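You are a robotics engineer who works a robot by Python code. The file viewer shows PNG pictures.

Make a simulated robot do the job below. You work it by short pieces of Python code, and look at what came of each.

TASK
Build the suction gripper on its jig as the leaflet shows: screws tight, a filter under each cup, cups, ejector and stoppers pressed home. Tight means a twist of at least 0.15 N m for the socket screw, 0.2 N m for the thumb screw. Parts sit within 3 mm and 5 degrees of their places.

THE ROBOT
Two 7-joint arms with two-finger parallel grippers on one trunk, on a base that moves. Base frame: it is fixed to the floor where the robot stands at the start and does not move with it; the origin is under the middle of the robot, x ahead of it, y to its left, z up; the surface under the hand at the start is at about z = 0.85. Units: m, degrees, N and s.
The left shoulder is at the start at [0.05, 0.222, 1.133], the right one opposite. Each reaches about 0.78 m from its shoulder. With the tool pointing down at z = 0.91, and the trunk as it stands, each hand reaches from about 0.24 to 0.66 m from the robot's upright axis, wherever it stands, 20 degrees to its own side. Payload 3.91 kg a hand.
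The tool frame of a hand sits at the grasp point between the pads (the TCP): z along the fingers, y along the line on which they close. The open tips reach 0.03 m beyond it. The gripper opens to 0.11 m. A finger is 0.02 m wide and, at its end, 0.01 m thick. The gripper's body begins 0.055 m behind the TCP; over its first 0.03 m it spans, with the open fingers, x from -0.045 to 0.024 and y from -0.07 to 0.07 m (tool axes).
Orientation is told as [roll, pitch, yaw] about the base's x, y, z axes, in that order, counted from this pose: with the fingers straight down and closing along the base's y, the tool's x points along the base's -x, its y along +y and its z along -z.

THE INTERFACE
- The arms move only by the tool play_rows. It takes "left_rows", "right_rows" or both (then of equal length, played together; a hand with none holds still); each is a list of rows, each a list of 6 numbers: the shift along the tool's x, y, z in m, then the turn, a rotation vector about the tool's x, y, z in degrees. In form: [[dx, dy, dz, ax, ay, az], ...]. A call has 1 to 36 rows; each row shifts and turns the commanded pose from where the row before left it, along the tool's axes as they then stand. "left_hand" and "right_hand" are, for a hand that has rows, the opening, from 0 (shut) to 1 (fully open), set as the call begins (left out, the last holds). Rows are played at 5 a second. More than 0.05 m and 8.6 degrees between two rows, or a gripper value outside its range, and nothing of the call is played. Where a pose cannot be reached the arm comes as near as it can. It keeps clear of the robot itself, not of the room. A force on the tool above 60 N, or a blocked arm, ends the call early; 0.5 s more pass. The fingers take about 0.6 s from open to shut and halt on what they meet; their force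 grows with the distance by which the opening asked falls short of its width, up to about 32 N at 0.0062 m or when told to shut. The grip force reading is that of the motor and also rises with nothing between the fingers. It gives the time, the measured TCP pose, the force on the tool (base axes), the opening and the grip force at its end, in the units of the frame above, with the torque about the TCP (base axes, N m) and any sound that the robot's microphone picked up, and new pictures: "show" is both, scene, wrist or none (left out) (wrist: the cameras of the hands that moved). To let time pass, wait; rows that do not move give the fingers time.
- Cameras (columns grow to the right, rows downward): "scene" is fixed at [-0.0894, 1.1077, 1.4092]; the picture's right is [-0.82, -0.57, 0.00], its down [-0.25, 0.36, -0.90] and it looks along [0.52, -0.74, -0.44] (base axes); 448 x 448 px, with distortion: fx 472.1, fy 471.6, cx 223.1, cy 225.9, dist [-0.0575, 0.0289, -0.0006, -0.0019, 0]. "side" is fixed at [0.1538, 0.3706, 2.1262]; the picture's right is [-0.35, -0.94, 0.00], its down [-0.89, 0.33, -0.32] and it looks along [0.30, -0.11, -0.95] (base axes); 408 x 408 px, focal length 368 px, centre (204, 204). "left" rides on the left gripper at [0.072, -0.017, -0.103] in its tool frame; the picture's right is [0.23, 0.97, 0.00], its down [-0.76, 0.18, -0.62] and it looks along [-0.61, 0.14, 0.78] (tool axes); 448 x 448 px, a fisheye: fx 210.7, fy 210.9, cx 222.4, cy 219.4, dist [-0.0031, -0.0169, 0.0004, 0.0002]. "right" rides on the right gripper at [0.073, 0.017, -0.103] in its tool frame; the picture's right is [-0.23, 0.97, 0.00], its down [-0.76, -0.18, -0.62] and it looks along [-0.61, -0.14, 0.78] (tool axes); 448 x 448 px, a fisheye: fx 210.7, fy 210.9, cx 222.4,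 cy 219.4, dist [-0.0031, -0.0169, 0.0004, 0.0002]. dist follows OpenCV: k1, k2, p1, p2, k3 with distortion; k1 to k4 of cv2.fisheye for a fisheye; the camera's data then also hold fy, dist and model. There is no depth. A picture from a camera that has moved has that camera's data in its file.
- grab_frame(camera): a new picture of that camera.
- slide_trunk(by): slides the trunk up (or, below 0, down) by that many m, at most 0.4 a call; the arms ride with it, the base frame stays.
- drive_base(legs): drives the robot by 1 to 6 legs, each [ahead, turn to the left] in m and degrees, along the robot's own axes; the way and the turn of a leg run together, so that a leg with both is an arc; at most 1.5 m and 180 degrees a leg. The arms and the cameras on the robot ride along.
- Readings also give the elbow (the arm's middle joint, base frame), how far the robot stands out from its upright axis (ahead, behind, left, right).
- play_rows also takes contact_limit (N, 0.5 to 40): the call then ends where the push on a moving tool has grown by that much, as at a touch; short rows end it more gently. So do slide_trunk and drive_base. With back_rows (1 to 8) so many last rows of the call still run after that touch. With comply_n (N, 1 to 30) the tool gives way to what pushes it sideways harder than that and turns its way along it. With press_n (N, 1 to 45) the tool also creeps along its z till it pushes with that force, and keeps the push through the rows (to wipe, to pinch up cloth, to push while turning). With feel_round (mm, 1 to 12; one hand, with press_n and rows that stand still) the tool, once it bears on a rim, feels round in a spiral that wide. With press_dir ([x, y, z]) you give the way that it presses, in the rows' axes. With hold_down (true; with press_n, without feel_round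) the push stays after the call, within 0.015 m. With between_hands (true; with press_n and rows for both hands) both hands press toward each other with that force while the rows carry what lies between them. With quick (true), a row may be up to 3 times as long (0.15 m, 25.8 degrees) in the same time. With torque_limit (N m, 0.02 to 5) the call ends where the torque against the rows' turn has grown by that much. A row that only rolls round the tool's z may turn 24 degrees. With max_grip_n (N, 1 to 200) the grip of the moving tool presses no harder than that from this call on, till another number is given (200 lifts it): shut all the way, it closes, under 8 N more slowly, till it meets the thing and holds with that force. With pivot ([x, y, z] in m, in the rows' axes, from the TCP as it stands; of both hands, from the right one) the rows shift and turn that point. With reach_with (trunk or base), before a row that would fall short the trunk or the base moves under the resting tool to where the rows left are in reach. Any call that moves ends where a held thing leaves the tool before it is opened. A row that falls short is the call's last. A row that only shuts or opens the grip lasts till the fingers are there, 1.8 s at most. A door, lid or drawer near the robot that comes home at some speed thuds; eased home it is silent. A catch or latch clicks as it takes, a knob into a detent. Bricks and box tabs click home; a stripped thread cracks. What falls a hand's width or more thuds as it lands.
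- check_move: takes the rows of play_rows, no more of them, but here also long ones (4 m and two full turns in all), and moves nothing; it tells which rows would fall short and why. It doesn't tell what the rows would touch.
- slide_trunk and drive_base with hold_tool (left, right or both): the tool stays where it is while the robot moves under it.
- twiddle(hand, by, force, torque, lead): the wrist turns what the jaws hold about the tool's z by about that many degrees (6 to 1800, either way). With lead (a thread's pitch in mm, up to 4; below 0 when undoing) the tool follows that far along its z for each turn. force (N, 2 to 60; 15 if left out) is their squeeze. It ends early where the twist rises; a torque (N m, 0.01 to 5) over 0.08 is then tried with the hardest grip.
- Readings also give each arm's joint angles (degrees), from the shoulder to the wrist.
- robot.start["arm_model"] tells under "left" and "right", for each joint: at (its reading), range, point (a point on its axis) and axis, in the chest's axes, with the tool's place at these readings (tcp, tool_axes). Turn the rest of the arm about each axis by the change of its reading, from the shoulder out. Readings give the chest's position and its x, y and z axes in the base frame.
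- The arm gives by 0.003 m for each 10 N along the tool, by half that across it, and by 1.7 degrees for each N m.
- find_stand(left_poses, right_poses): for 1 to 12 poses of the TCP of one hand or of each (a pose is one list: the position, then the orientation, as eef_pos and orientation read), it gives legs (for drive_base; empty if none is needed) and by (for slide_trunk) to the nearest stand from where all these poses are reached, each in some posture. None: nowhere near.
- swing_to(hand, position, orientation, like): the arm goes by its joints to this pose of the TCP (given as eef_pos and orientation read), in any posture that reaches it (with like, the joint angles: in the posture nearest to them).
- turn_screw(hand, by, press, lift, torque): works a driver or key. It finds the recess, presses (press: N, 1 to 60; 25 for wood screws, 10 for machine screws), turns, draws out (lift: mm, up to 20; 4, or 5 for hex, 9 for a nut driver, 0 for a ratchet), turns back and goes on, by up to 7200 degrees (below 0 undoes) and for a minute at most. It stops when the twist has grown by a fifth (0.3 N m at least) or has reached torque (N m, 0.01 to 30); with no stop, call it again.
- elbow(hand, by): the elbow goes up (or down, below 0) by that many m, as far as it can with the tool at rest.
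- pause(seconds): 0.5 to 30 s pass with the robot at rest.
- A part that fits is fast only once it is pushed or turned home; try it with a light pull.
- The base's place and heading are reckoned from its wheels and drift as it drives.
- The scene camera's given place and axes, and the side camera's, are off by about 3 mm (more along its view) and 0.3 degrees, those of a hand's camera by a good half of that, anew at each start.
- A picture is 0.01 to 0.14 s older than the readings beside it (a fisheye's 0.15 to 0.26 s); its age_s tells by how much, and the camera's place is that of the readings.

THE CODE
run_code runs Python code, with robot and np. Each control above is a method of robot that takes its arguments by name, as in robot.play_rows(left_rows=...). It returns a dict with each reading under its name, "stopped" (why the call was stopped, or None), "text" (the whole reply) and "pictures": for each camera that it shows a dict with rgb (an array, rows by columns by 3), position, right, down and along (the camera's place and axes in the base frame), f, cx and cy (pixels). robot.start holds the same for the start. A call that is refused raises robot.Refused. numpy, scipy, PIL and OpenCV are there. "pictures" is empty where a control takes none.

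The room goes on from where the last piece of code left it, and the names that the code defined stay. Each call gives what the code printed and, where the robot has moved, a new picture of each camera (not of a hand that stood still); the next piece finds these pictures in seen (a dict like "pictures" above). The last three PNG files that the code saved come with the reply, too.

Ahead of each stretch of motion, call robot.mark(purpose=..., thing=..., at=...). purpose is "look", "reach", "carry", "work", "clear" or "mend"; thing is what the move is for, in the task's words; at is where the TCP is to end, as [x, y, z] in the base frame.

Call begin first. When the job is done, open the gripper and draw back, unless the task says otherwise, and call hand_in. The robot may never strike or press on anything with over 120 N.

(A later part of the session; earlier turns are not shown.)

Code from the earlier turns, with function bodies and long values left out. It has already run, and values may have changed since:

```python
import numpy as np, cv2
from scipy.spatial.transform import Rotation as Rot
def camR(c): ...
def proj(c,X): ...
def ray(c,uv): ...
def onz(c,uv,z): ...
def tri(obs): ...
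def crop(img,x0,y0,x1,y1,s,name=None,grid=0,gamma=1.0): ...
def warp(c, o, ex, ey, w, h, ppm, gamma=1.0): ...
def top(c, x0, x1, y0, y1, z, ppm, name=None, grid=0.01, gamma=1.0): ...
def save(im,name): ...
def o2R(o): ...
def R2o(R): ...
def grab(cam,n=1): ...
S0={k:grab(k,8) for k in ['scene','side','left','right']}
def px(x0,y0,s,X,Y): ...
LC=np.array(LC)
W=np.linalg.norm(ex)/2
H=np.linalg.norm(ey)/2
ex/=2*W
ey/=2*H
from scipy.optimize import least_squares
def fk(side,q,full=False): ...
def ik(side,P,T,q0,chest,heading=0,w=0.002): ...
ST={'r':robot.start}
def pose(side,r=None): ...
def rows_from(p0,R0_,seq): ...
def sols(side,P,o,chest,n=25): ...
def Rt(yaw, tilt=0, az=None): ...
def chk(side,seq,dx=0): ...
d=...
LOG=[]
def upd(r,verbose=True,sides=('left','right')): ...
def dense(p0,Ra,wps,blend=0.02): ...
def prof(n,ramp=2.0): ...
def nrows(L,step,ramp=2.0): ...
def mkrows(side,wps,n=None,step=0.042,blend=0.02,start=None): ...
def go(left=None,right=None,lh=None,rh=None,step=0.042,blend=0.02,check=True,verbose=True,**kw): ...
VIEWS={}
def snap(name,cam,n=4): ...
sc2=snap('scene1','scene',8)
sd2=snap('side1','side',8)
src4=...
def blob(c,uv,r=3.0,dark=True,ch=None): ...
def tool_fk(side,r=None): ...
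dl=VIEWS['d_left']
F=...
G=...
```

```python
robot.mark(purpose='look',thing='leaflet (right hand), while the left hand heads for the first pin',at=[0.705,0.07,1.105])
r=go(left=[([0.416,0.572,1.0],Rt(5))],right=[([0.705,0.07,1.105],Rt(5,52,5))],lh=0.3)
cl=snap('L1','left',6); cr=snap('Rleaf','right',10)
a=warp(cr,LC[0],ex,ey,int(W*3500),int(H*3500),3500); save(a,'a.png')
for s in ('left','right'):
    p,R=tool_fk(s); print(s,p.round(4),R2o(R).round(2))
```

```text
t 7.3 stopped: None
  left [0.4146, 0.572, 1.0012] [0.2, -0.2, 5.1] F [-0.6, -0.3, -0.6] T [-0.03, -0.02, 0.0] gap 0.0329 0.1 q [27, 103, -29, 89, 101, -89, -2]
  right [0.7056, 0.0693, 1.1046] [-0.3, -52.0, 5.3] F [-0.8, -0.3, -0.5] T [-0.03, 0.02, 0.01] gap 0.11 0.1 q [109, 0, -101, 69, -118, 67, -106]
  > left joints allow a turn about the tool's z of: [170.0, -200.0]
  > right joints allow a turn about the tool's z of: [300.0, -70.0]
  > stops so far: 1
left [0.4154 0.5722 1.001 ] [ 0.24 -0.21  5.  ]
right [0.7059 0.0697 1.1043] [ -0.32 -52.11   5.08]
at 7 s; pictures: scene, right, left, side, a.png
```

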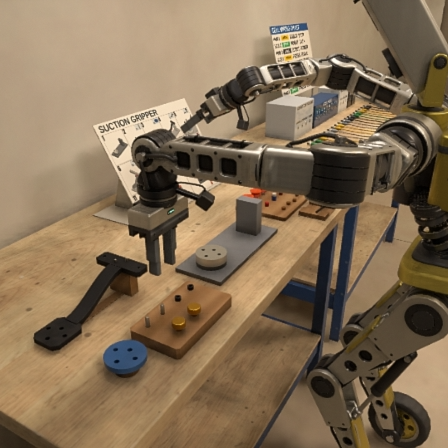

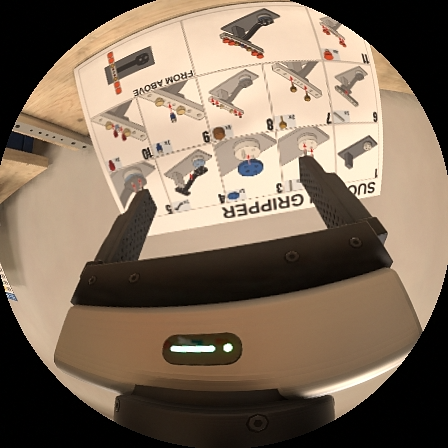

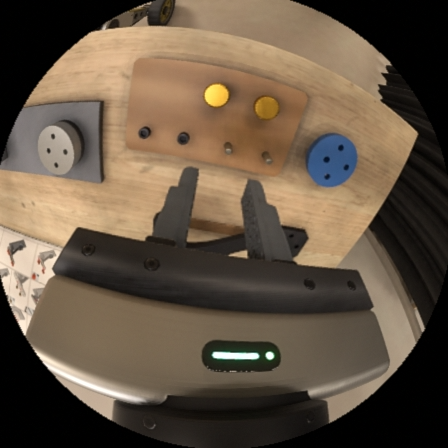

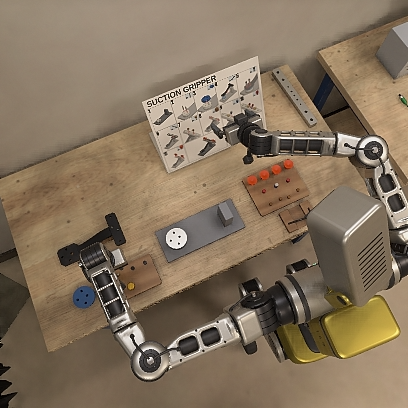

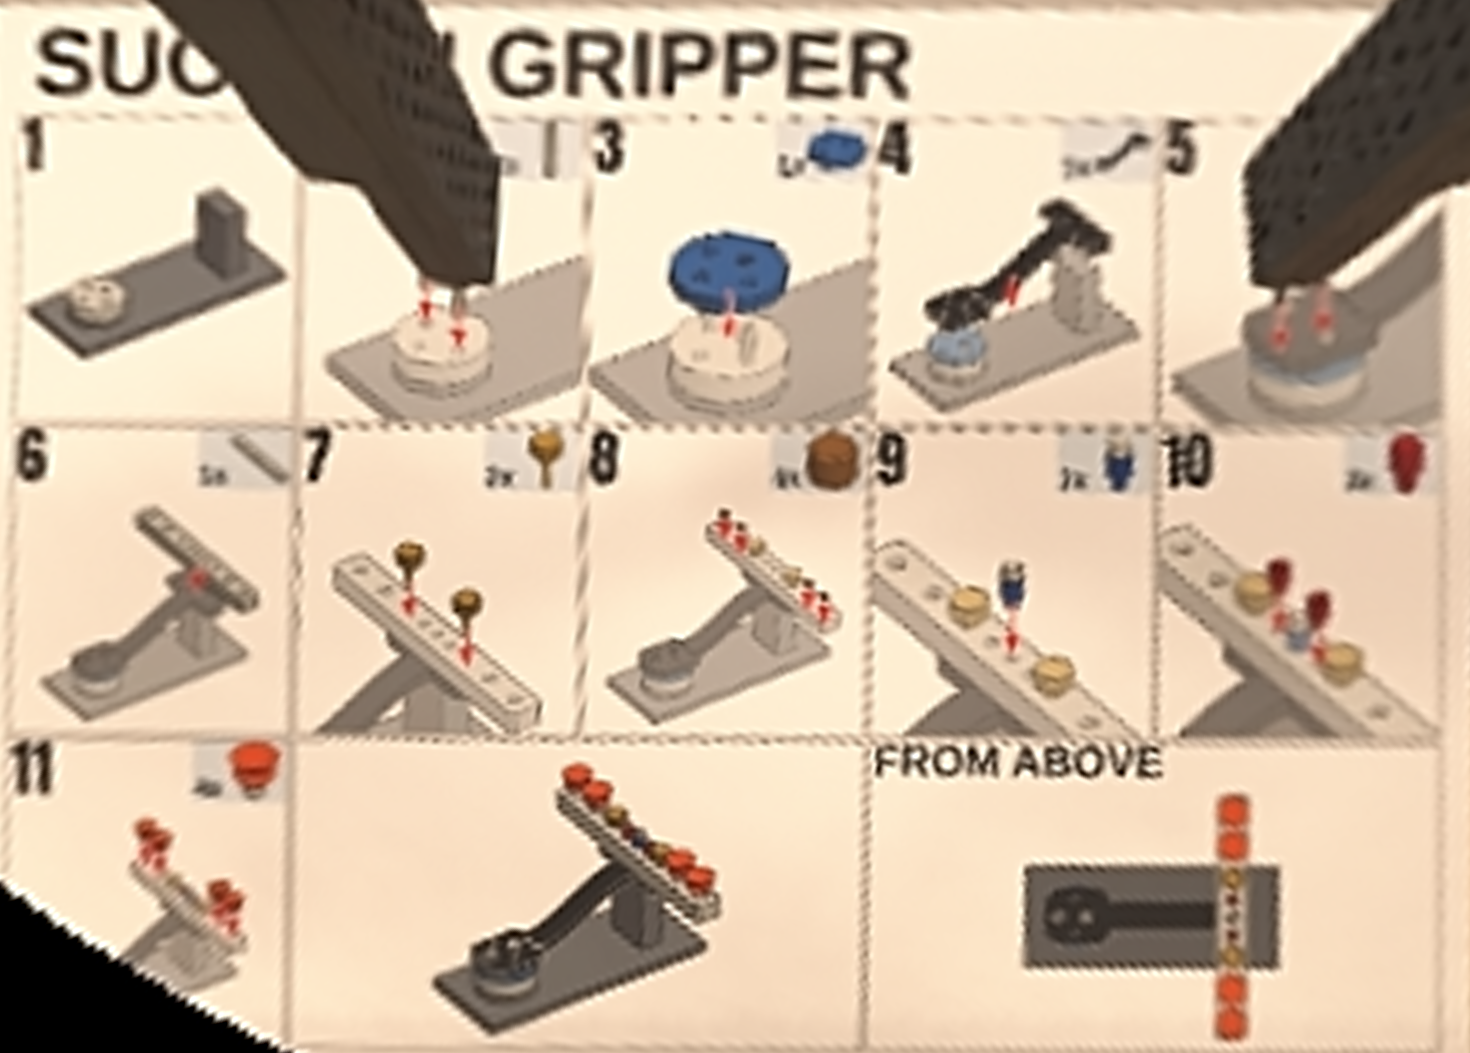

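```python
def mark_pts(im,x0,y0,s,uv,col=(0,255,0)):
    for u,v in np.atleast_2d(uv):
        cv2.drawMarker(im,(int(round((u-x0+0.5)*s)),int(round((v-y0+0.5)*s))),col,cv2.MARKER_CROSS,9,1)
    return im
def fingerpts(c):
    g=c['gap']/2
    return np.array([c['tp']+c['tR']@np.array([x,y,0.03]) for x in (0.01,-0.01) for y in (g,-g,g+0.01,-g-0.01)])
im=crop(cl,125,75,295,235,7,None,10,0.7); mark_pts(im,125,75,7,proj(cl,fingerpts(cl))); save(im,'a.png')
crop(cl,25,105,105,185,10,'b.png',10)
crop(cl,295,120,375,200,10,'c.png',10)
```

```text
at 7 s; pictures: a.png, b.png, c.png
```

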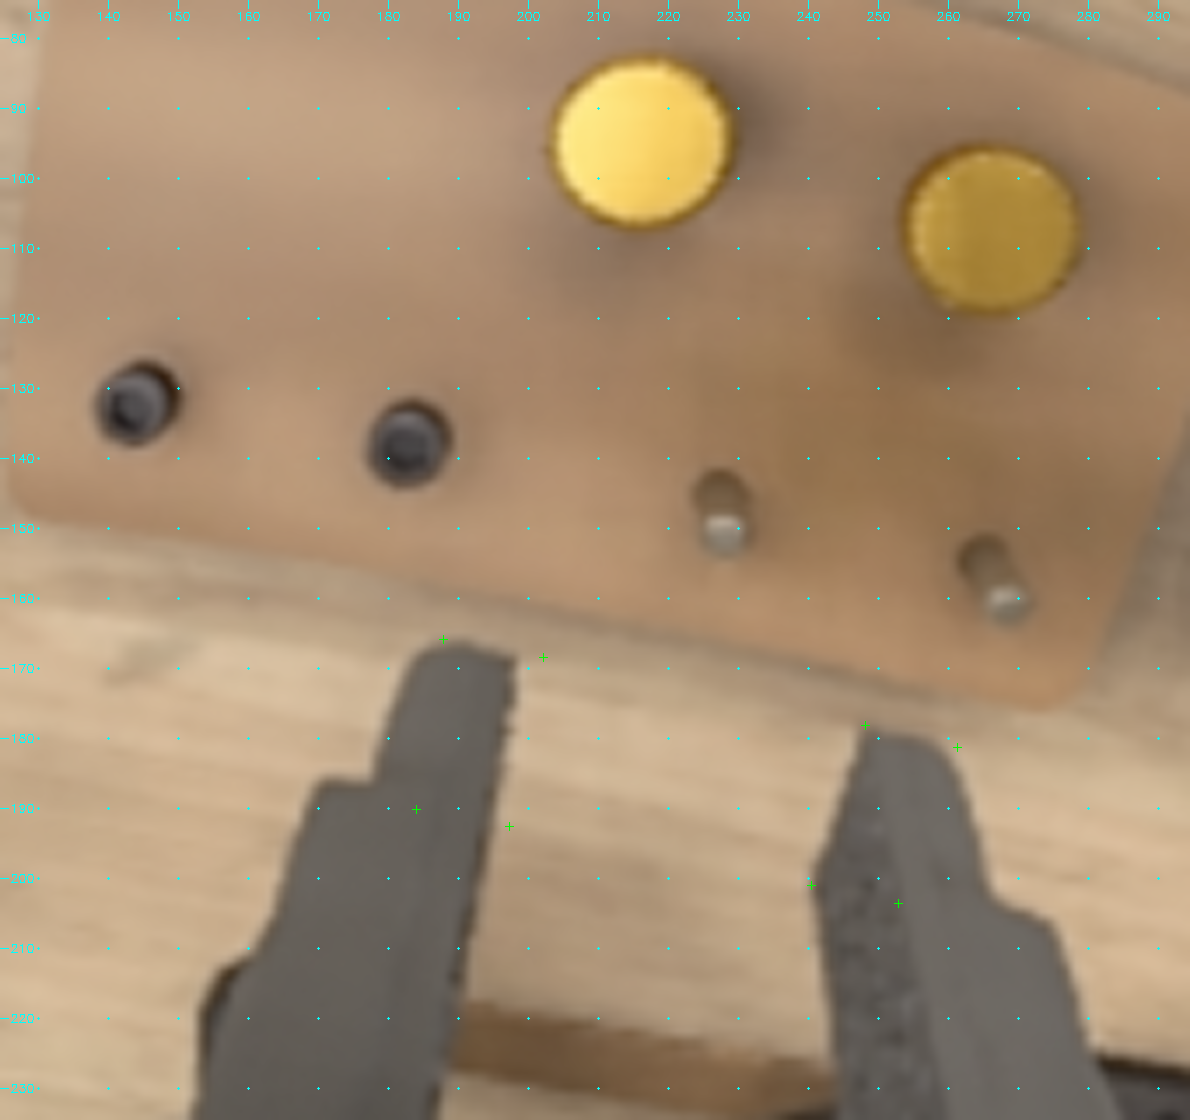

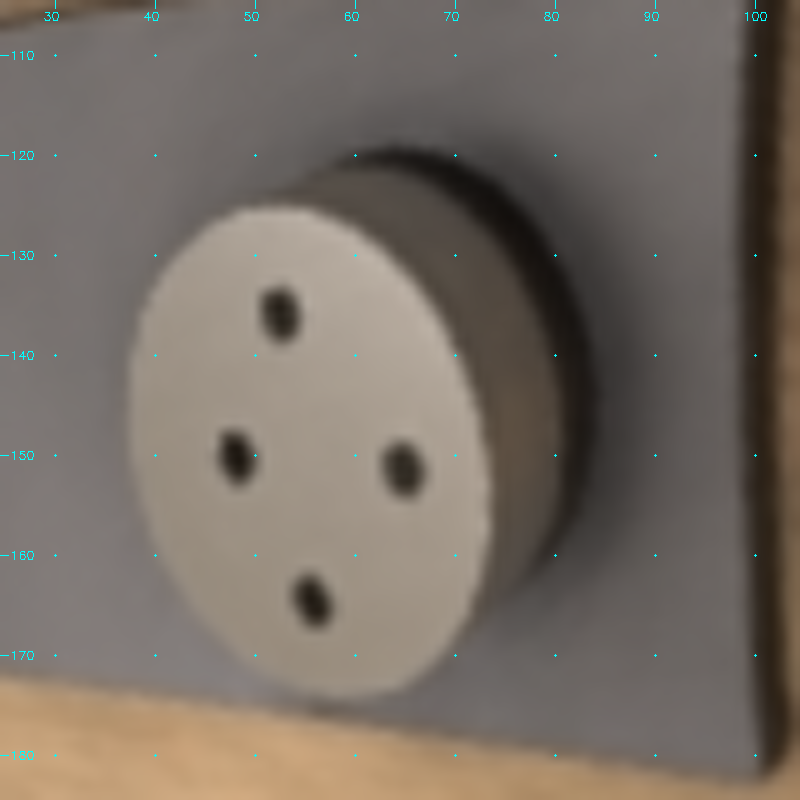

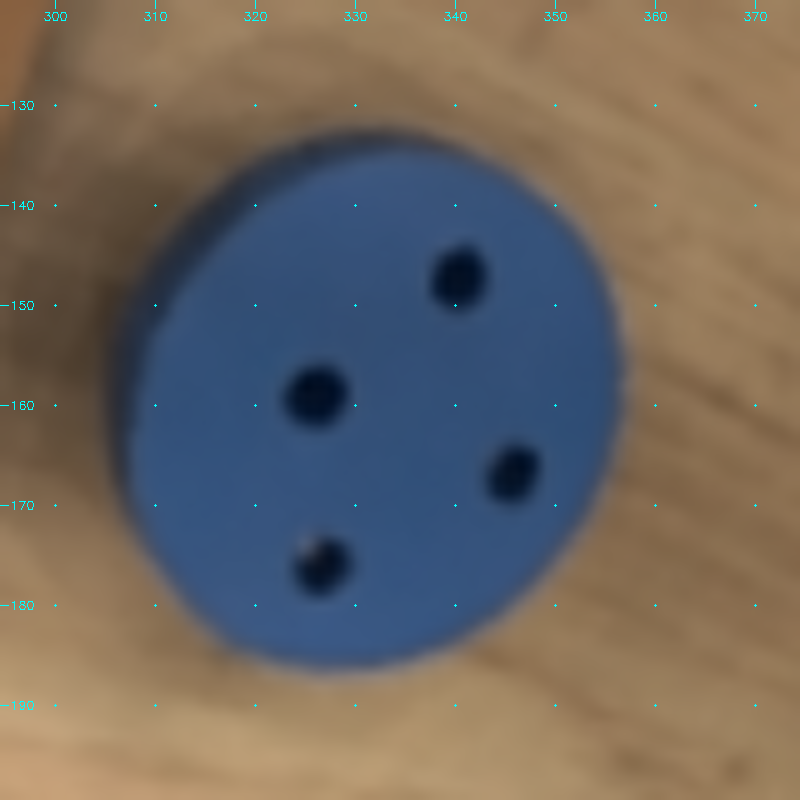

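```python
src5=r'''
from scipy.sparse import lil_matrix
OBS={}   # point -> {view: (u,v,sigma)}
PTS={}
FING=[]  # (view, sx, sy, u, v): inner tip corners
ZG={}    # point -> group with a common height
def setfk(c,r):
    c['fp'],c['fR']=tool_fk(c['cam'],r); c['gap']=r[c['cam']+'_finger_gap']; c['F']=np.array(r[c['cam']+'_wrist_force'])
def snap(name,cam,n=4):
    c=grab(cam,n); c['cam']=cam
    if cam in ('left','right'):
        c['tp'],c['tR']=pose(cam); setfk(c,ST['r'])
    VIEWS[name]=c; return c
def rv(x): return Rot.from_rotvec(x).as_matrix()
def orth(M):
    U,_,Vt=np.linalg.svd(M); return U@Vt
def nominal():
    for s in ('left','right'):
        V=[c for c in VIEWS.values() if c['cam']==s][:12]
        HE0[s]=(np.mean([c['fR'].T@(c['position']-c['fp']) for c in V],0),orth(np.mean([camR(c)@c['fR'] for c in V],0)))
HE0={}; SOL={'he_left':np.zeros(6),'he_right':np.zeros(6),'scene':np.zeros(6),'side':np.zeros(6),'e':np.zeros(1)}
def toolp(name,S=None):
    S=S or SOL; c=VIEWS[name]; d=S.get('v_'+name,np.zeros(6)); p=c['fp']+d[:3]; R=rv(d[3:])@c['fR']
    if c.get('base') is not None:
        b=S.get('b_%s'%c['base'],np.zeros(3)); Rb=rv([0,0,b[2]]); p=Rb@p+[b[0],b[1],0]; R=Rb@R
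    return p,R
def camat(c,p,R,S=None):
    S=S or SOL; h=S['he_'+c['cam']]; t0,M0=HE0[c['cam']]; M=M0@rv(h[3:]).T@R.T
    o=dict(c); o['position']=p+R@(t0+h[:3]); o['right'],o['down'],o['along']=M; o['p']=p; o['R']=R; return o
def cam(name,S=None):
    S=S or SOL; c=VIEWS[name]
    if c['cam'] in ('scene','side'):
        d=S[c['cam']]; o=dict(c); o['position']=c['position']+d[:3]; o['right'],o['down'],o['along']=orth(camR(c))@rv(d[3:]).T; return o
    return camat(c,*toolp(name,S),S)
def add(pt,view,uv,s=0.3,r=None,dark=True,ch=None):
    if r: uv=blob(VIEWS[view],uv,r,dark,ch)
    OBS.setdefault(pt,{})[view]=(uv[0],uv[1],s)
SIG={'he':[0.002]*3+[0.0035]*3,'fix':[0.005]*3+[0.006]*3,'v':[0.0005]*3+[0.0012]*3,'b':[0.003,0.003,0.005]}
EXTRA=[]
def ba(verbose=True,show=None):
    pts=[p for p in OBS if len(OBS[p])>=2 or p in ZG]
    for p in pts:
        if p not in PTS:
            if len(OBS[p])>=2: PTS[p]=tri([(cam(v),o[:2]) for v,o in OBS[p].items()])[0]
            else:
                v,o=list(OBS[p].items())[0]; PTS[p]=onz(cam(v),o[:2],np.mean([PTS[q][2] for q in ZG if ZG[q]==ZG[p] and q in PTS]))[0]
    views=sorted({v for p in pts for v in OBS[p]}|{f[0] for f in FING})
    keys=[('he_left',SIG['he']),('he_right',SIG['he']),('scene',SIG['fix']),('side',SIG['fix']),('e',[0.002])]
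    keys+=[('v_'+v,np.array(SIG['v'])*VIEWS[v].get('loose',1)) for v in views if 'fp' in VIEWS[v]]
    keys+=[('b_%s'%b,SIG['b']) for b in sorted({VIEWS[v].get('base') for v in views}-{None})]
    idx={};n=0
    for k,s in keys: idx[k]=slice(n,n+len(s)); n+=len(s)
    sg=np.concatenate([s for k,s in keys]); pi={p:i for i,p in enumerate(pts)}
    x0=np.r_[np.concatenate([SOL.get(k,np.zeros(len(s))) for k,s in keys]),np.concatenate([PTS[p] for p in pts])]
    VO={v:([pi[p] for p in pts if v in OBS[p]],np.array([OBS[p][v] for p in pts if v in OBS[p]]).reshape(-1,3)) for v in views}
    grp={}
    for p in pts:
        if p in ZG: grp.setdefault(ZG[p],[]).append(pi[p])
    def f(x,rep=False):
        S={k:x[i] for k,i in idx.items()}; X=x[n:].reshape(-1,3); out=[x[:n]/sg]; C={}
        for v in views:
            ii,o=VO[v]; C[v]=c=cam(v,S)
            if len(ii)==0: continue
            e=proj(c,X[ii])-o[:,:2]; z=e/o[:,2:]; out.append((np.sign(z)*np.sqrt(8*(np.sqrt(1+z*z/4)-1))).ravel())
            if rep and (show is None or v in show):
                print(' ',v,'rms %.2f'%np.sqrt((e**2).mean()),'d',(S.get('v_'+v,np.zeros(6))*[1e3,1e3,1e3,57.3,57.3,57.3]).round(2),[(pts[i],ee.round(1).tolist()) for i,ee,zz in zip(ii,e,z) if np.abs(zz).max()>2.5])
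        for v,sx,sy,u,w in FING:
            c=C[v]; e=proj(c,c['p']+c['R']@np.array([sx*0.01,sy*(c['gap']/2+S['e'][0]),0.03]))[0]-[u,w]; out.append(e/[0.5,1.5])
            if rep and (show is None or v in show): print('  fing',v,sx,sy,e.round(2))
        for g,ii in grp.items(): out.append((X[ii,2]-X[ii,2].mean())/0.0001)
        for fn in EXTRA: out.append(np.atleast_1d(fn({p:X[i] for p,i in pi.items()},S)))
        return np.concatenate(out)
    s=least_squares(f,x0,x_scale=1e-3,method='lm',max_nfev=len(x0)*12)
    for k,i in idx.items(): SOL[k]=s.x[i]
    for p,i in pi.items(): PTS[p]=s.x[n+3*i:n+3*i+3]
    if verbose:
        f(s.x,True)
        for k in idx:
            if not k.startswith('v_'): print(k,(SOL[k]*1000).round(2))
def pp(*names):
    for p in PTS:
        if not names or any(p.startswith(a) for a in names): print(p,(PTS[p]*1000).round(1))
'''
open('h5.py','w').write(src5); exec(src5)
for k in ('left','right'):
    VIEWS['s_'+k]=S0[k]; setfk(S0[k],robot.start); S0[k]['base']=0
    setfk(VIEWS['d_'+k],LOG[0])
setfk(VIEWS['L1'],LOG[1]); setfk(VIEWS['Rleaf'],LOG[1])
VIEWS['side0']=S0['side']; S0['side']['cam']='side'
nominal(); print(HE0)
nm={id(sc2):'scene1',id(sd2):'side1',id(dl):'d_left'}
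for k,ob in F.items():
    for c,uv in ob: add(k,nm[id(c)],uv,0.2 if c is not sd2 else 0.3,2.8)
for k,ob in G.items():
    for c,uv in ob: add(k,nm[id(c)],uv,0.4)
for k,uv in dict(fl_near=(52.5,136),fl_far=(55.7,164.6),fl_l=(64.8,151.4),fl_r=(48.2,150.3),sp_near=(340.4,147.3),sp_r=(326.1,159.2),sp_l=(345.7,166.9)).items(): add(k,'L1',uv,0.2,3.8)
add('sp_far','L1',(326.6,176),0.3)
for k,uv in dict(pin1=(228,150.8),pin2=(268.3,160.5),scr1=(143.3,133),scr2=(182.6,138.7),th1=(216.3,94.9),th2=(266.5,107.3),pin1base=(227.5,145.3),pin2base=(265.2,154.6)).items(): add(k,'L1',uv,0.35)
for k in ('fl_far','fl_near','fl_l','fl_r'): ZG[k]='fl'
for k in ('sp_far','sp_near','sp_l','sp_r'): ZG[k]='sp'
FING+= [('L1',1,-1,198.3,168.4),('L1',1,1,247.6,178.9),('L1',-1,1,240.6,200.5)]
ba()
sd3=snap('side2','side',8)
for v in ('s_left','side2','d_right','s_right'):
    for k in ('fl_far','fl_near','fl_l','fl_r')+(('sp_far','sp_near','sp_l','sp_r') if v=='s_left' else ()):
        uv=proj(cam(v),PTS[k])[0]; b=blob(VIEWS[v],uv,2.8); print(v,k,(np.array(b)-uv).round(2)); add(k,v,b,0.25)
ba(); pp()
```

```text
{'left': (array([ 0.0734162 , -0.01647966, -0.10296062]), array([[ 2.28754054e-01,  9.73484248e-01, -4.38628381e-05],
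       [-7.61314789e-01,  1.78869364e-01, -6.23221905e-01],
       [-6.06688862e-01,  1.42597931e-01,  7.82045047e-01]])), 'right': (array([ 0.07416148,  0.01691751, -0.10255385]), array([[-2.26082418e-01,  9.74107966e-01, -6.41545442e-04],
       [-7.62702530e-01, -1.77426567e-01, -6.21936222e-01],
       [-6.05946855e-01, -1.40119537e-01,  7.83067637e-01]]))}
  L1 rms 0.07 d [-0.28 -0.44 -0.21 -0.02  0.01  0.01] []
  d_left rms 0.15 d [ 0.35  0.41  0.17  0.04 -0.03 -0.03] []
  scene1 rms 0.13 d [0. 0. 0. 0. 0. 0.] []
  side1 rms 0.15 d [0. 0. 0. 0. 0. 0.] []
  fing L1 1 -1 [ 0.05 -0.15]
  fing L1 1 1 [ 0.28 -0.47]
  fing L1 -1 1 [-0.31  0.65]
he_left [-0.16  0.64  0.31 -3.69 -2.3   3.22]
he_right [-0. -0.  0. -0.  0. -0.]
scene [-6.36  3.08  3.33  2.44 -2.16 -3.88]
side [-0.14 -0.18  0.27  0.48  2.02 -1.62]
e [1.34]
s_left fl_far [-0.57  0.63]
s_left fl_near [-0.53  0.95]
s_left fl_l [-0.6   0.87]
s_left fl_r [-0.62  0.78]
s_left sp_far [-0.6   0.63]
s_left sp_near [-0.76  0.68]
s_left sp_l [-0.65  0.47]
s_left sp_r [-0.74  0.62]
side2 fl_far [-0.14  0.24]
side2 fl_near [-0.22  0.14]
side2 fl_l [-0.07  0.16]
side2 fl_r [-0.29  0.17]
d_right fl_far [ 0.38 -1.67]
d_right fl_near [ 0.37 -1.55]
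d_right fl_l [ 0.43 -1.47]
d_right fl_r [ 0.35 -1.53]
s_right fl_far [ 0.33 -0.56]
s_right fl_near [ 0.43 -0.55]
s_right fl_l [ 0.23 -0.45]
s_right fl_r [ 0.45 -0.5 ]
  L1 rms 0.07 d [-0.33 -0.54 -0.13 -0.02  0.01  0.01] []
  d_left rms 0.14 d [ 0.34  0.47  0.03  0.03 -0.03 -0.03] []
  d_right rms 0.05 d [ 0.12  0.04  0.06  0.01 -0.01 -0.01] []
  s_left rms 0.06 d [-0.04  0.08  0.03  0.02  0.   -0.  ] []
  s_right rms 0.06 d [-0.02 -0.07 -0.06 -0.01  0.    0.  ] []
  scene1 rms 0.13 d [0. 0. 0. 0. 0. 0.] []
  side1 rms 0.15 d [0. 0. 0. 0. 0. 0.] []
  side2 rms 0.06 d [0. 0. 0. 0. 0. 0.] []
  fing L1 1 -1 [0.03 0.08]
  fing L1 1 1 [ 0.25 -0.27]
  fing L1 -1 1 [-0.32  0.8 ]
he_left [ 0.02  0.57  0.08 -4.01 -1.72  3.57]
he_right [-1.63 -0.57 -0.03  0.66 -1.94  1.94]
scene [-6.66  2.81  3.8   2.71 -2.2  -4.01]
side [-0.5  -0.28  2.31  0.07  2.23 -1.68]
e [1.37]
b_0 [-1.91  0.5   0.46]
fl_far [484.7 359.2 890.2]
fl_near [442.7 355.7 890.2]
fl_l [462.  378.4 890.2]
fl_r [464.6 345.5 890.2]
sp_far [404.7 709.3 883.3]
sp_near [362.8 706.1 883.3]
sp_l [381.8 728.8 883.3]
sp_r [384.7 695.8 883.3]
pin1 [414.5 579.8 893.7]
pin2 [410.3 624.3 894.9]
scr1 [422.7 484.9 882.6]
scr2 [418.7 529.8 883.1]
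th1 [361.7 550.4 895.4]
th2 [357.2 599.7 895.9]
pin1base [414.9 580.1 874.5]
pin2base [411.  625.  875.2]
arm_far [563.7 727.5 867.7]
arm_near [522.4 724.1 867.7]
arm_l [541.7 746.9 868. ]
arm_r [543.7 714.1 867.7]
T_far [604.4 544.6 922.1]
T_near [513.  537.  921.9]
Tp1 [565.  550.2 928.2]
Tp2 [551.1 533.2 926.9]
at 7 s; pictures: none, as the robot has not moved
```

```python
def pose(side,r=None): return tool_fk(side,r)
robot.mark(purpose='reach',thing='first pin',at=[0.4146,0.58,0.912])
r=go(left=[([0.4146,0.58,0.938],Rt(5))],step=0.03)
c=snap('L2','left',6); print(pose('left')[0],R2o(pose('left')[1]))
def show(view,x0,y0,x1,y1,s,name,gamma=0.8,pts=None,grid=10):
    c=cam(view); im=crop(c,x0,y0,x1,y1,s,None,grid,gamma)
    for p in (pts if pts is not None else PTS):
        X=PTS[p] if isinstance(p,str) else p
        uv=proj(c,X)[0]
        if x0<uv[0]<x1 and y0<uv[1]<y1: mark_pts(im,x0,y0,s,uv,(255,0,255))
    if name: save(im,name)
    return im
show('L2',105,80,305,220,7,'a.png')
```

```text
t 8.7 stopped: None
  left [0.4157, 0.5775, 0.9376] [0.0, 0.5, 5.1] F [0.6, 0.2, 0.3] T [0.0, 0.01, 0.02] gap 0.0329 0.0 q [25, 100, -36, 88, 99, -80, -3]
  > left joints allow a turn about the tool's z of: [160.0, -180.0]
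  > stops so far: 1
[0.41642873 0.57870149 0.93773085] [-0.04853894  0.47508752  5.01755466]
at 9 s; pictures: scene, left, side, a.png
```

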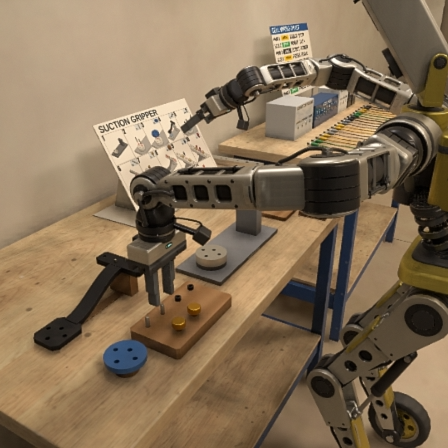

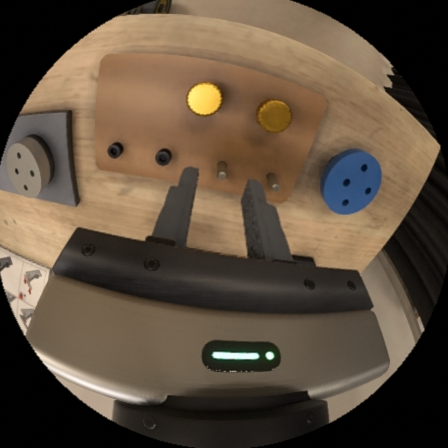

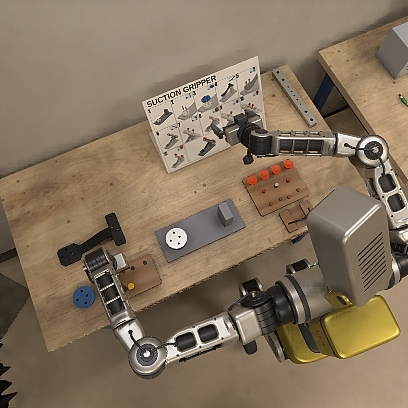

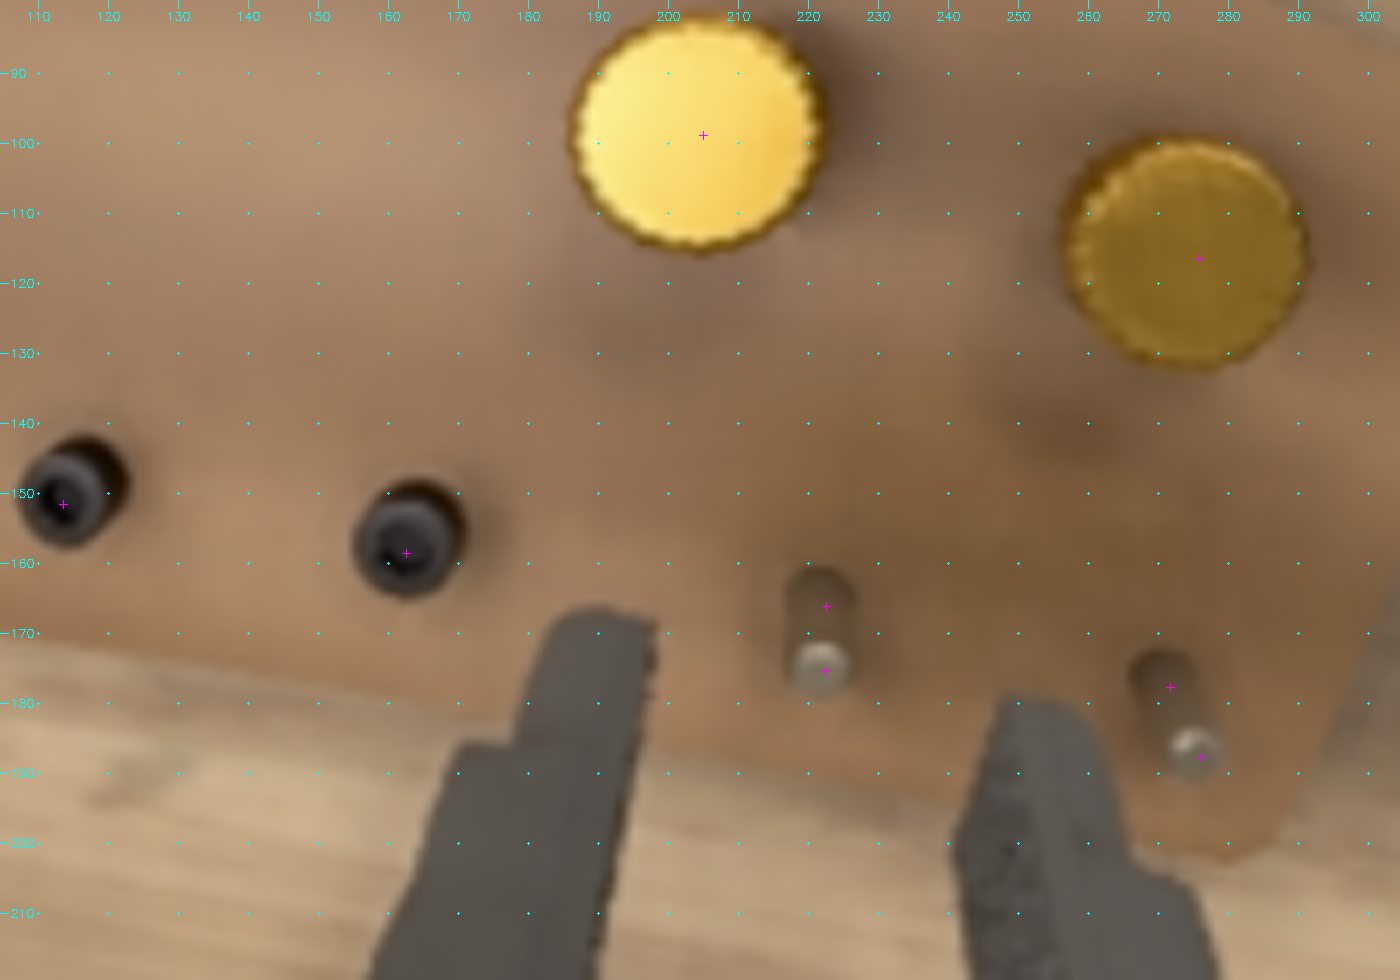

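```python
def comp(A,B,C):  # A * inv(B) * C
    R=A[1]@B[1].T; return A[0]+R@(np.asarray(C[0])-B[0]), R@C[1]
CMD={}
rd=lambda s,r:(np.array(r[s+'_eef_pos']),o2R(r[s+'_orientation']))
c1=comp(tool_fk('left',LOG[0]),rd('left',LOG[0]),([0.416,0.572,1.0],Rt(5)))
c2=comp(c1,tool_fk('left',LOG[1]),([0.4146,0.58,0.938],Rt(5)))
CMD['left']=c2; CMD['right']=comp(tool_fk('right',LOG[0]),rd('right',LOG[0]),([0.705,0.07,1.105],Rt(5,52,5)))
for cm,f_ in ((c1,tool_fk('left',LOG[1])),(c2,tool_fk('left',LOG[2])),(CMD['right'],tool_fk('right',LOG[2]))):
    print('fk-cmd',((f_[0]-cm[0])*1000).round(2),Rot.from_matrix(f_[1]@cm[1].T).as_rotvec(degrees=True).round(2))
def auto(view,names,r,s=0.2,dark=True,ch=None,maxd=3):
    c=cam(view)
    for k in names:
        uv=proj(c,PTS[k])[0]; b=np.array(blob(c,uv,r,dark,ch)); print('  ',view,k,b.round(1),(b-uv).round(2))
        if np.abs(b-uv).max()<maxd: add(k,view,b,s)
FL=('fl_far','fl_near','fl_l','fl_r'); SP=('sp_far','sp_near','sp_l','sp_r')
auto('L2',FL,3.8,0.25); auto('L2',SP,4.8,0.25)
for k,uv in dict(pin1=(221.8,175.2),pin2=(275.4,187.2),scr1=(113.5,151.4),scr2=(162.2,158.4),th1=(204.1,99.1),th2=(274.8,115.9),pin1base=(221.9,165),pin2base=(270.6,176.7)).items(): add(k,'L2',uv,0.35)
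ba(show=['L1','L2','d_left']); pp('pin','fl')
print(toolp('L2')[0],R2o(toolp('L2')[1]))
```

```text
fk-cmd [-0.47  0.67  0.1 ] [ 0.16 -0.14 -0.02]
fk-cmd [ 1.52 -0.45 -0.15] [ 0.07  0.33 -0.  ]
fk-cmd [ 0.37  0.92 -2.61] [-0.11  0.06 -0.08]
   L2 fl_far [ 25.3 187.2] [ 0.48 -0.71]
   L2 fl_near [ 18.5 155.1] [ 0.5 -0.5]
   L2 fl_l [ 31.7 173. ] [ 0.38 -0.69]
   L2 fl_r [ 16.3 170.8] [ 0.41 -0.72]
   L2 sp_far [345.1 202. ] [-0.91 -1.07]
   L2 sp_near [363.8 167.4] [-1.38 -0.73]
   L2 sp_l [367.7 190.4] [-1.27 -0.81]
   L2 sp_r [346.2 182. ] [-1.27 -0.91]
  L1 rms 0.10 d [-0.25 -0.68 -0.72 -0.03  0.01  0.  ] []
  L2 rms 0.11 d [-0.08  0.26  0.7   0.02 -0.    0.01] []
  d_left rms 0.18 d [ 0.35  0.37 -0.01  0.02 -0.03 -0.03] []
  fing L1 1 -1 [0.03 0.04]
  fing L1 1 1 [ 0.26 -0.27]
  fing L1 -1 1 [-0.31  0.8 ]
he_left [ 0.07  0.78  0.04 -2.45 -2.01  3.51]
he_right [-1.72 -0.89  0.15  1.23 -2.07  2.09]
scene [-7.33  4.87  3.49  0.76 -1.33 -3.83]
side [-0.63 -0.47  3.23 -0.24  2.21 -1.46]
e [1.37]
b_0 [-1.99  0.32  0.49]
fl_far [485.  358.7 889.6]
fl_near [442.9 355.1 889.6]
fl_l [462.2 377.9 889.6]
fl_r [464.8 344.9 889.6]
pin1 [414.9 579.6 893. ]
pin2 [410.6 624.3 894.1]
pin1base [415.  579.8 873.3]
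pin2base [411.2 624.8 873.9]
[0.41634458 0.57895968 0.9384281 ] [-0.03065707  0.47058509  5.03041069]
at 9 s; pictures: none, as the robot has not moved
```

```python
def fkp(side):
    p,R=pose(side); print('  fk',(p*1000).round(1),R2o(R).round(2),'tip',((p+0.03*R[:,2])*1000).round(1))
def grip(side,v,n=1,**kw):
    return upd(robot.play_rows(**{side+'_rows':[[0]*6]*n,side+'_hand':v},**kw),True,(side,))
r=go(left=[([0.4152,0.5796,0.911],Rt(5))],step=0.02); fkp('left')
c=snap('L3','left',4)
show('L3',170,140,290,230,9,'a.png')
```

```text
t 9.7 stopped: None
  left [0.4148, 0.5799, 0.9101] [-0.2, -0.3, 5.2] F [-0.4, 0.4, 0.6] T [0.0, -0.01, 0.0] gap 0.0329 0.0 q [24, 99, -39, 87, 99, -75, -4]
  > left joints allow a turn about the tool's z of: [160.0, -180.0]
  > stops so far: 1
  fk [416.2 580.8 910.7] [-0.21 -0.36  5.1 ] tip [416.4 580.7 880.7]
at 10 s; pictures: scene, left, side, a.png
```

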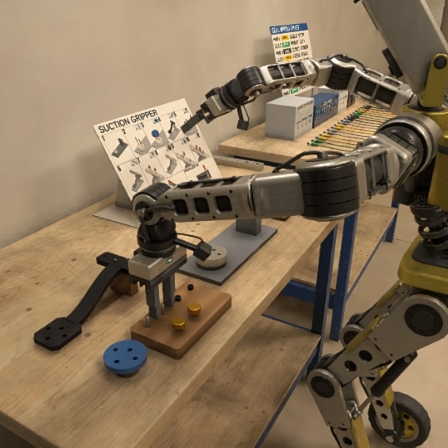

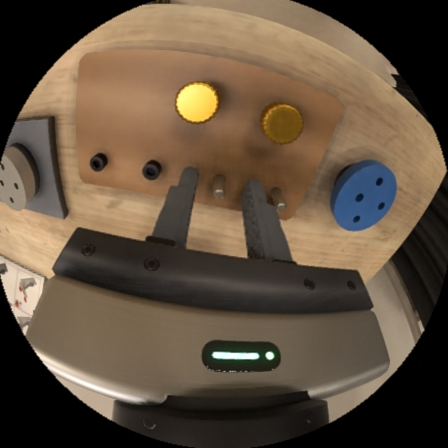

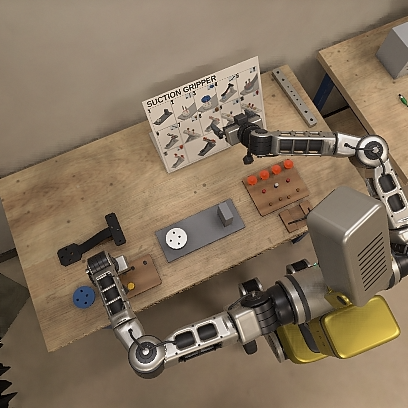

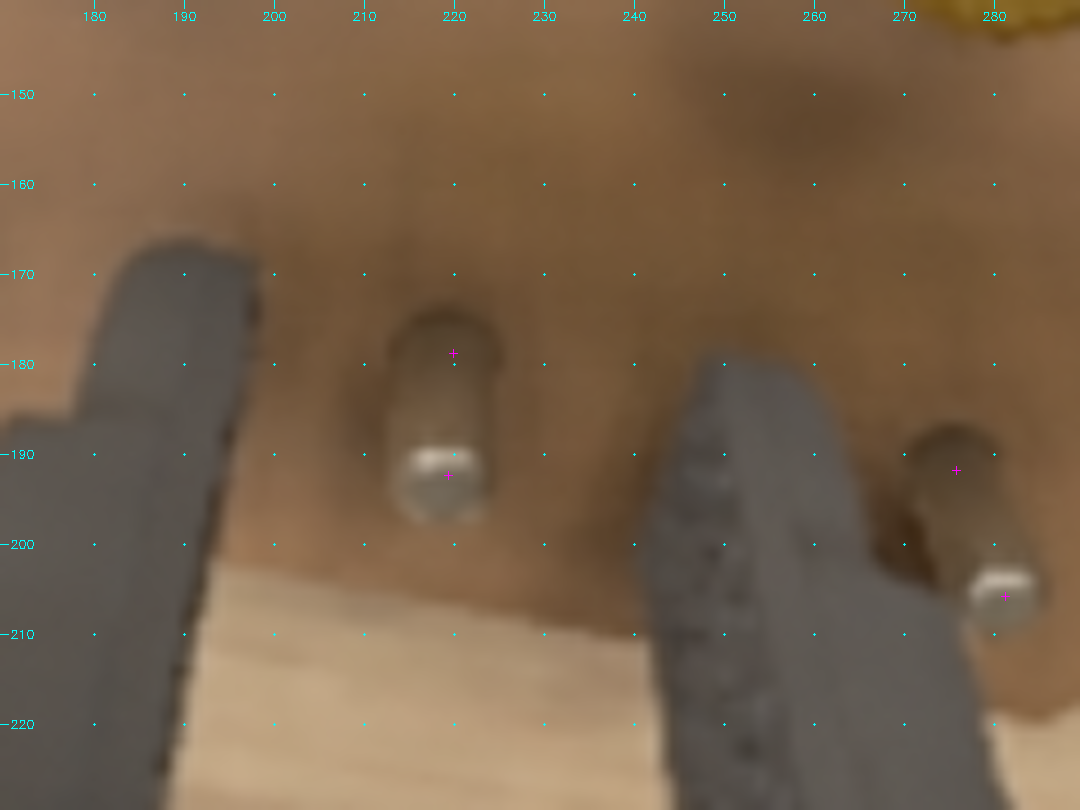

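```python
auto('L3',SP,5.2,0.25)
add('scr1','L3',(97.2,163.3),0.8)
OBS['scr1'].pop('L3')
add('th1','L3',blob(VIEWS['L3'],(197,102),23,False,[0.5,0.5,-0.5]),0.3)
for k,uv in dict(pin1=(218.5,193.5),pin2=(280.9,206.5),pin1base=(219,179.3),pin2base=(275.4,191.8)).items(): add(k,'L3',uv,0.4)
auto('L3',('fl_far','fl_near','fl_l'),3.3,0.4)
ba(show=['L2','L3']); p,R=toolp('L3'); print(p,R2o(R),'pin in tool',R.T@(PTS['pin1']-p),R.T@(PTS['pin1base']-p))
d=R.T@((PTS['pin1']+PTS['pin1base'])/2-p)
r=upd(robot.play_rows(left_rows=[[float(d[0])*0.5,float(d[1]),0,0,0,0],[0]*6],left_hand=0.0),True,('left',)); fkp('left')
c=snap('L4','left',4); show('L4',170,140,290,230,9,'a.png')
```

```text
L3 sp_far [356.2 218.4] [-0.08 -0.04]
   L3 sp_near [378.9 181.1] [-0.19 -0.25]
   L3 sp_l [380.9 205.5] [-0.2  -0.12]
   L3 sp_r [359.2 197.2] [-0.17 -0.27]
   L3 fl_far [ 11.2 199.6] [-0.21  0.32]
Traceback (most recent call last):
  File "code20", line 7, in <module>
    auto('L3',('fl_far','fl_near','fl_l'),3.3,0.4)
    ~~~~^^^^^^^^^^^^^^^^^^^^^^^^^^^^^^^^^^^^^^^^^^
  File "code18", line 14, in auto
    uv=proj(c,PTS[k])[0]; b=np.array(blob(c,uv,r,dark,ch)); print('  ',view,k,b.round(1),(b-uv).round(2))
                                     ~~~~^^^^^^^^^^^^^^^^
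IndexError: boolean index did not match indexed array along axis 1; size of axis is 0 but size of corresponding boolean axis is 15
at 10 s; pictures: none, as the robot has not moved
```

```python
ba(show=['L2','L3']); p,R=toolp('L3'); print(p,R2o(R),'pin in tool',R.T@(PTS['pin1']-p),R.T@(PTS['pin1base']-p))
d=R.T@((PTS['pin1']+PTS['pin1base'])/2-p)
assert np.abs(d[:2]).max()<0.003
r=upd(robot.play_rows(left_rows=[[float(d[0])*0.5,float(d[1]),0,0,0,0],[0]*6],left_hand=0.0),True,('left',)); fkp('left')
c=snap('L4','left',4); show('L4',170,140,290,230,9,'a.png')
```

```text
L2 rms 0.13 d [-0.06  0.14  0.79  0.01 -0.01  0.02] []
  L3 rms 0.20 d [-0.04  0.19 -0.15  0.03  0.01 -0.03] []
he_left [ 0.06  0.82  0.02 -2.29 -1.93  3.81]
he_right [-1.71 -0.85  0.13  1.15 -2.04  2.08]
scene [-7.56  4.59  3.64  0.78 -1.46 -3.63]
side [-0.67 -0.45  2.93 -0.31  2.11 -1.48]
e [1.37]
b_0 [-1.82  0.24  0.77]
[0.41615035 0.58101109 0.91052359] [-0.17654899 -0.34523215  5.06884898] pin in tool [ 0.00154352 -0.00139759  0.01677138] [ 0.00145375 -0.00120034  0.03678216]
t 10.2 stopped: None
  left [0.4142, 0.5791, 0.9093] [-0.1, -0.5, 5.1] F [1.8, 2.2, 0.4] T [0.07, -0.05, -0.02] gap 0.0065 32.0 q [24, 99, -40, 88, 100, -74, -4]
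  > left joints allow a turn about the tool's z of: [160.0, -180.0]
  > stops so far: 1
  fk [415.6 578.7 910.1] [-0.21 -0.49  5.09] tip [415.8 578.6 880.1]
at 10 s; pictures: scene, left, side, a.png
```

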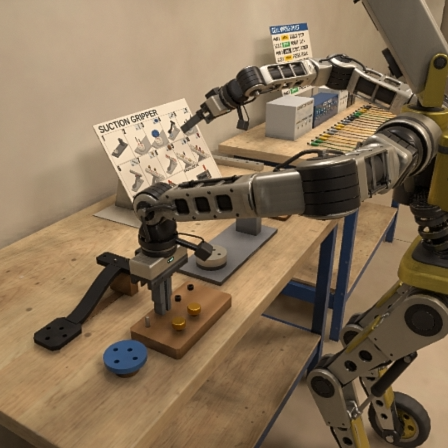

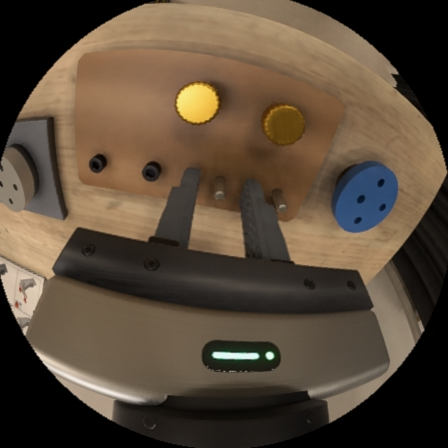

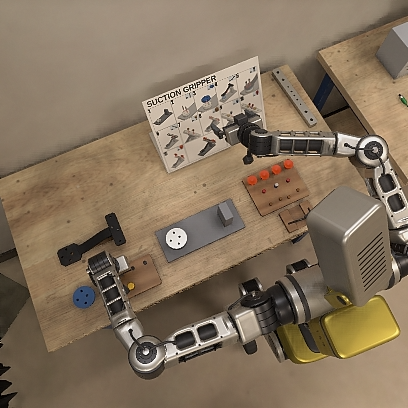

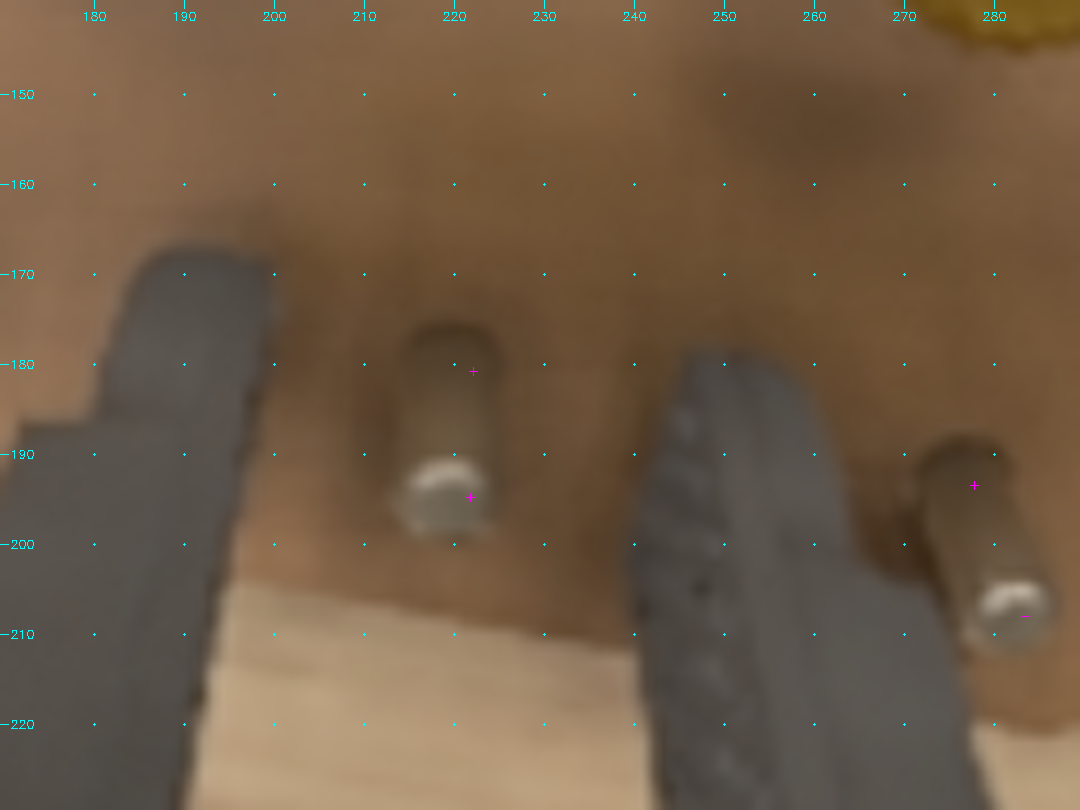

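```python
r=upd(robot.pause(seconds=0.5),True,('left',)); fkp('left')
c=snap('L4','left',4); auto('L4',SP,5.2,0.25); show('L4',170,140,290,230,9,'a.png')
```

```text
t 10.7 stopped: None
  left [0.414, 0.5792, 0.9092] [-0.1, -0.6, 5.1] F [1.9, 1.4, 0.4] T [0.06, -0.06, -0.01] gap 0.0065 32.0 q [24, 100, -40, 88, 100, -74, -4]
  > stops so far: 1
  fk [415.5 578.8 910.1] [-0.13 -0.58  5.05] tip [415.8 578.8 880.1]
   L4 sp_far [357.8 220.7] [0.36 1.05]
   L4 sp_near [380.9 183.6] [0.57 0.75]
   L4 sp_l [382.3 207.9] [0.3  0.97]
   L4 sp_r [360.9 199.7] [0.33 0.92]
at 11 s; pictures: scene, side, a.png
```

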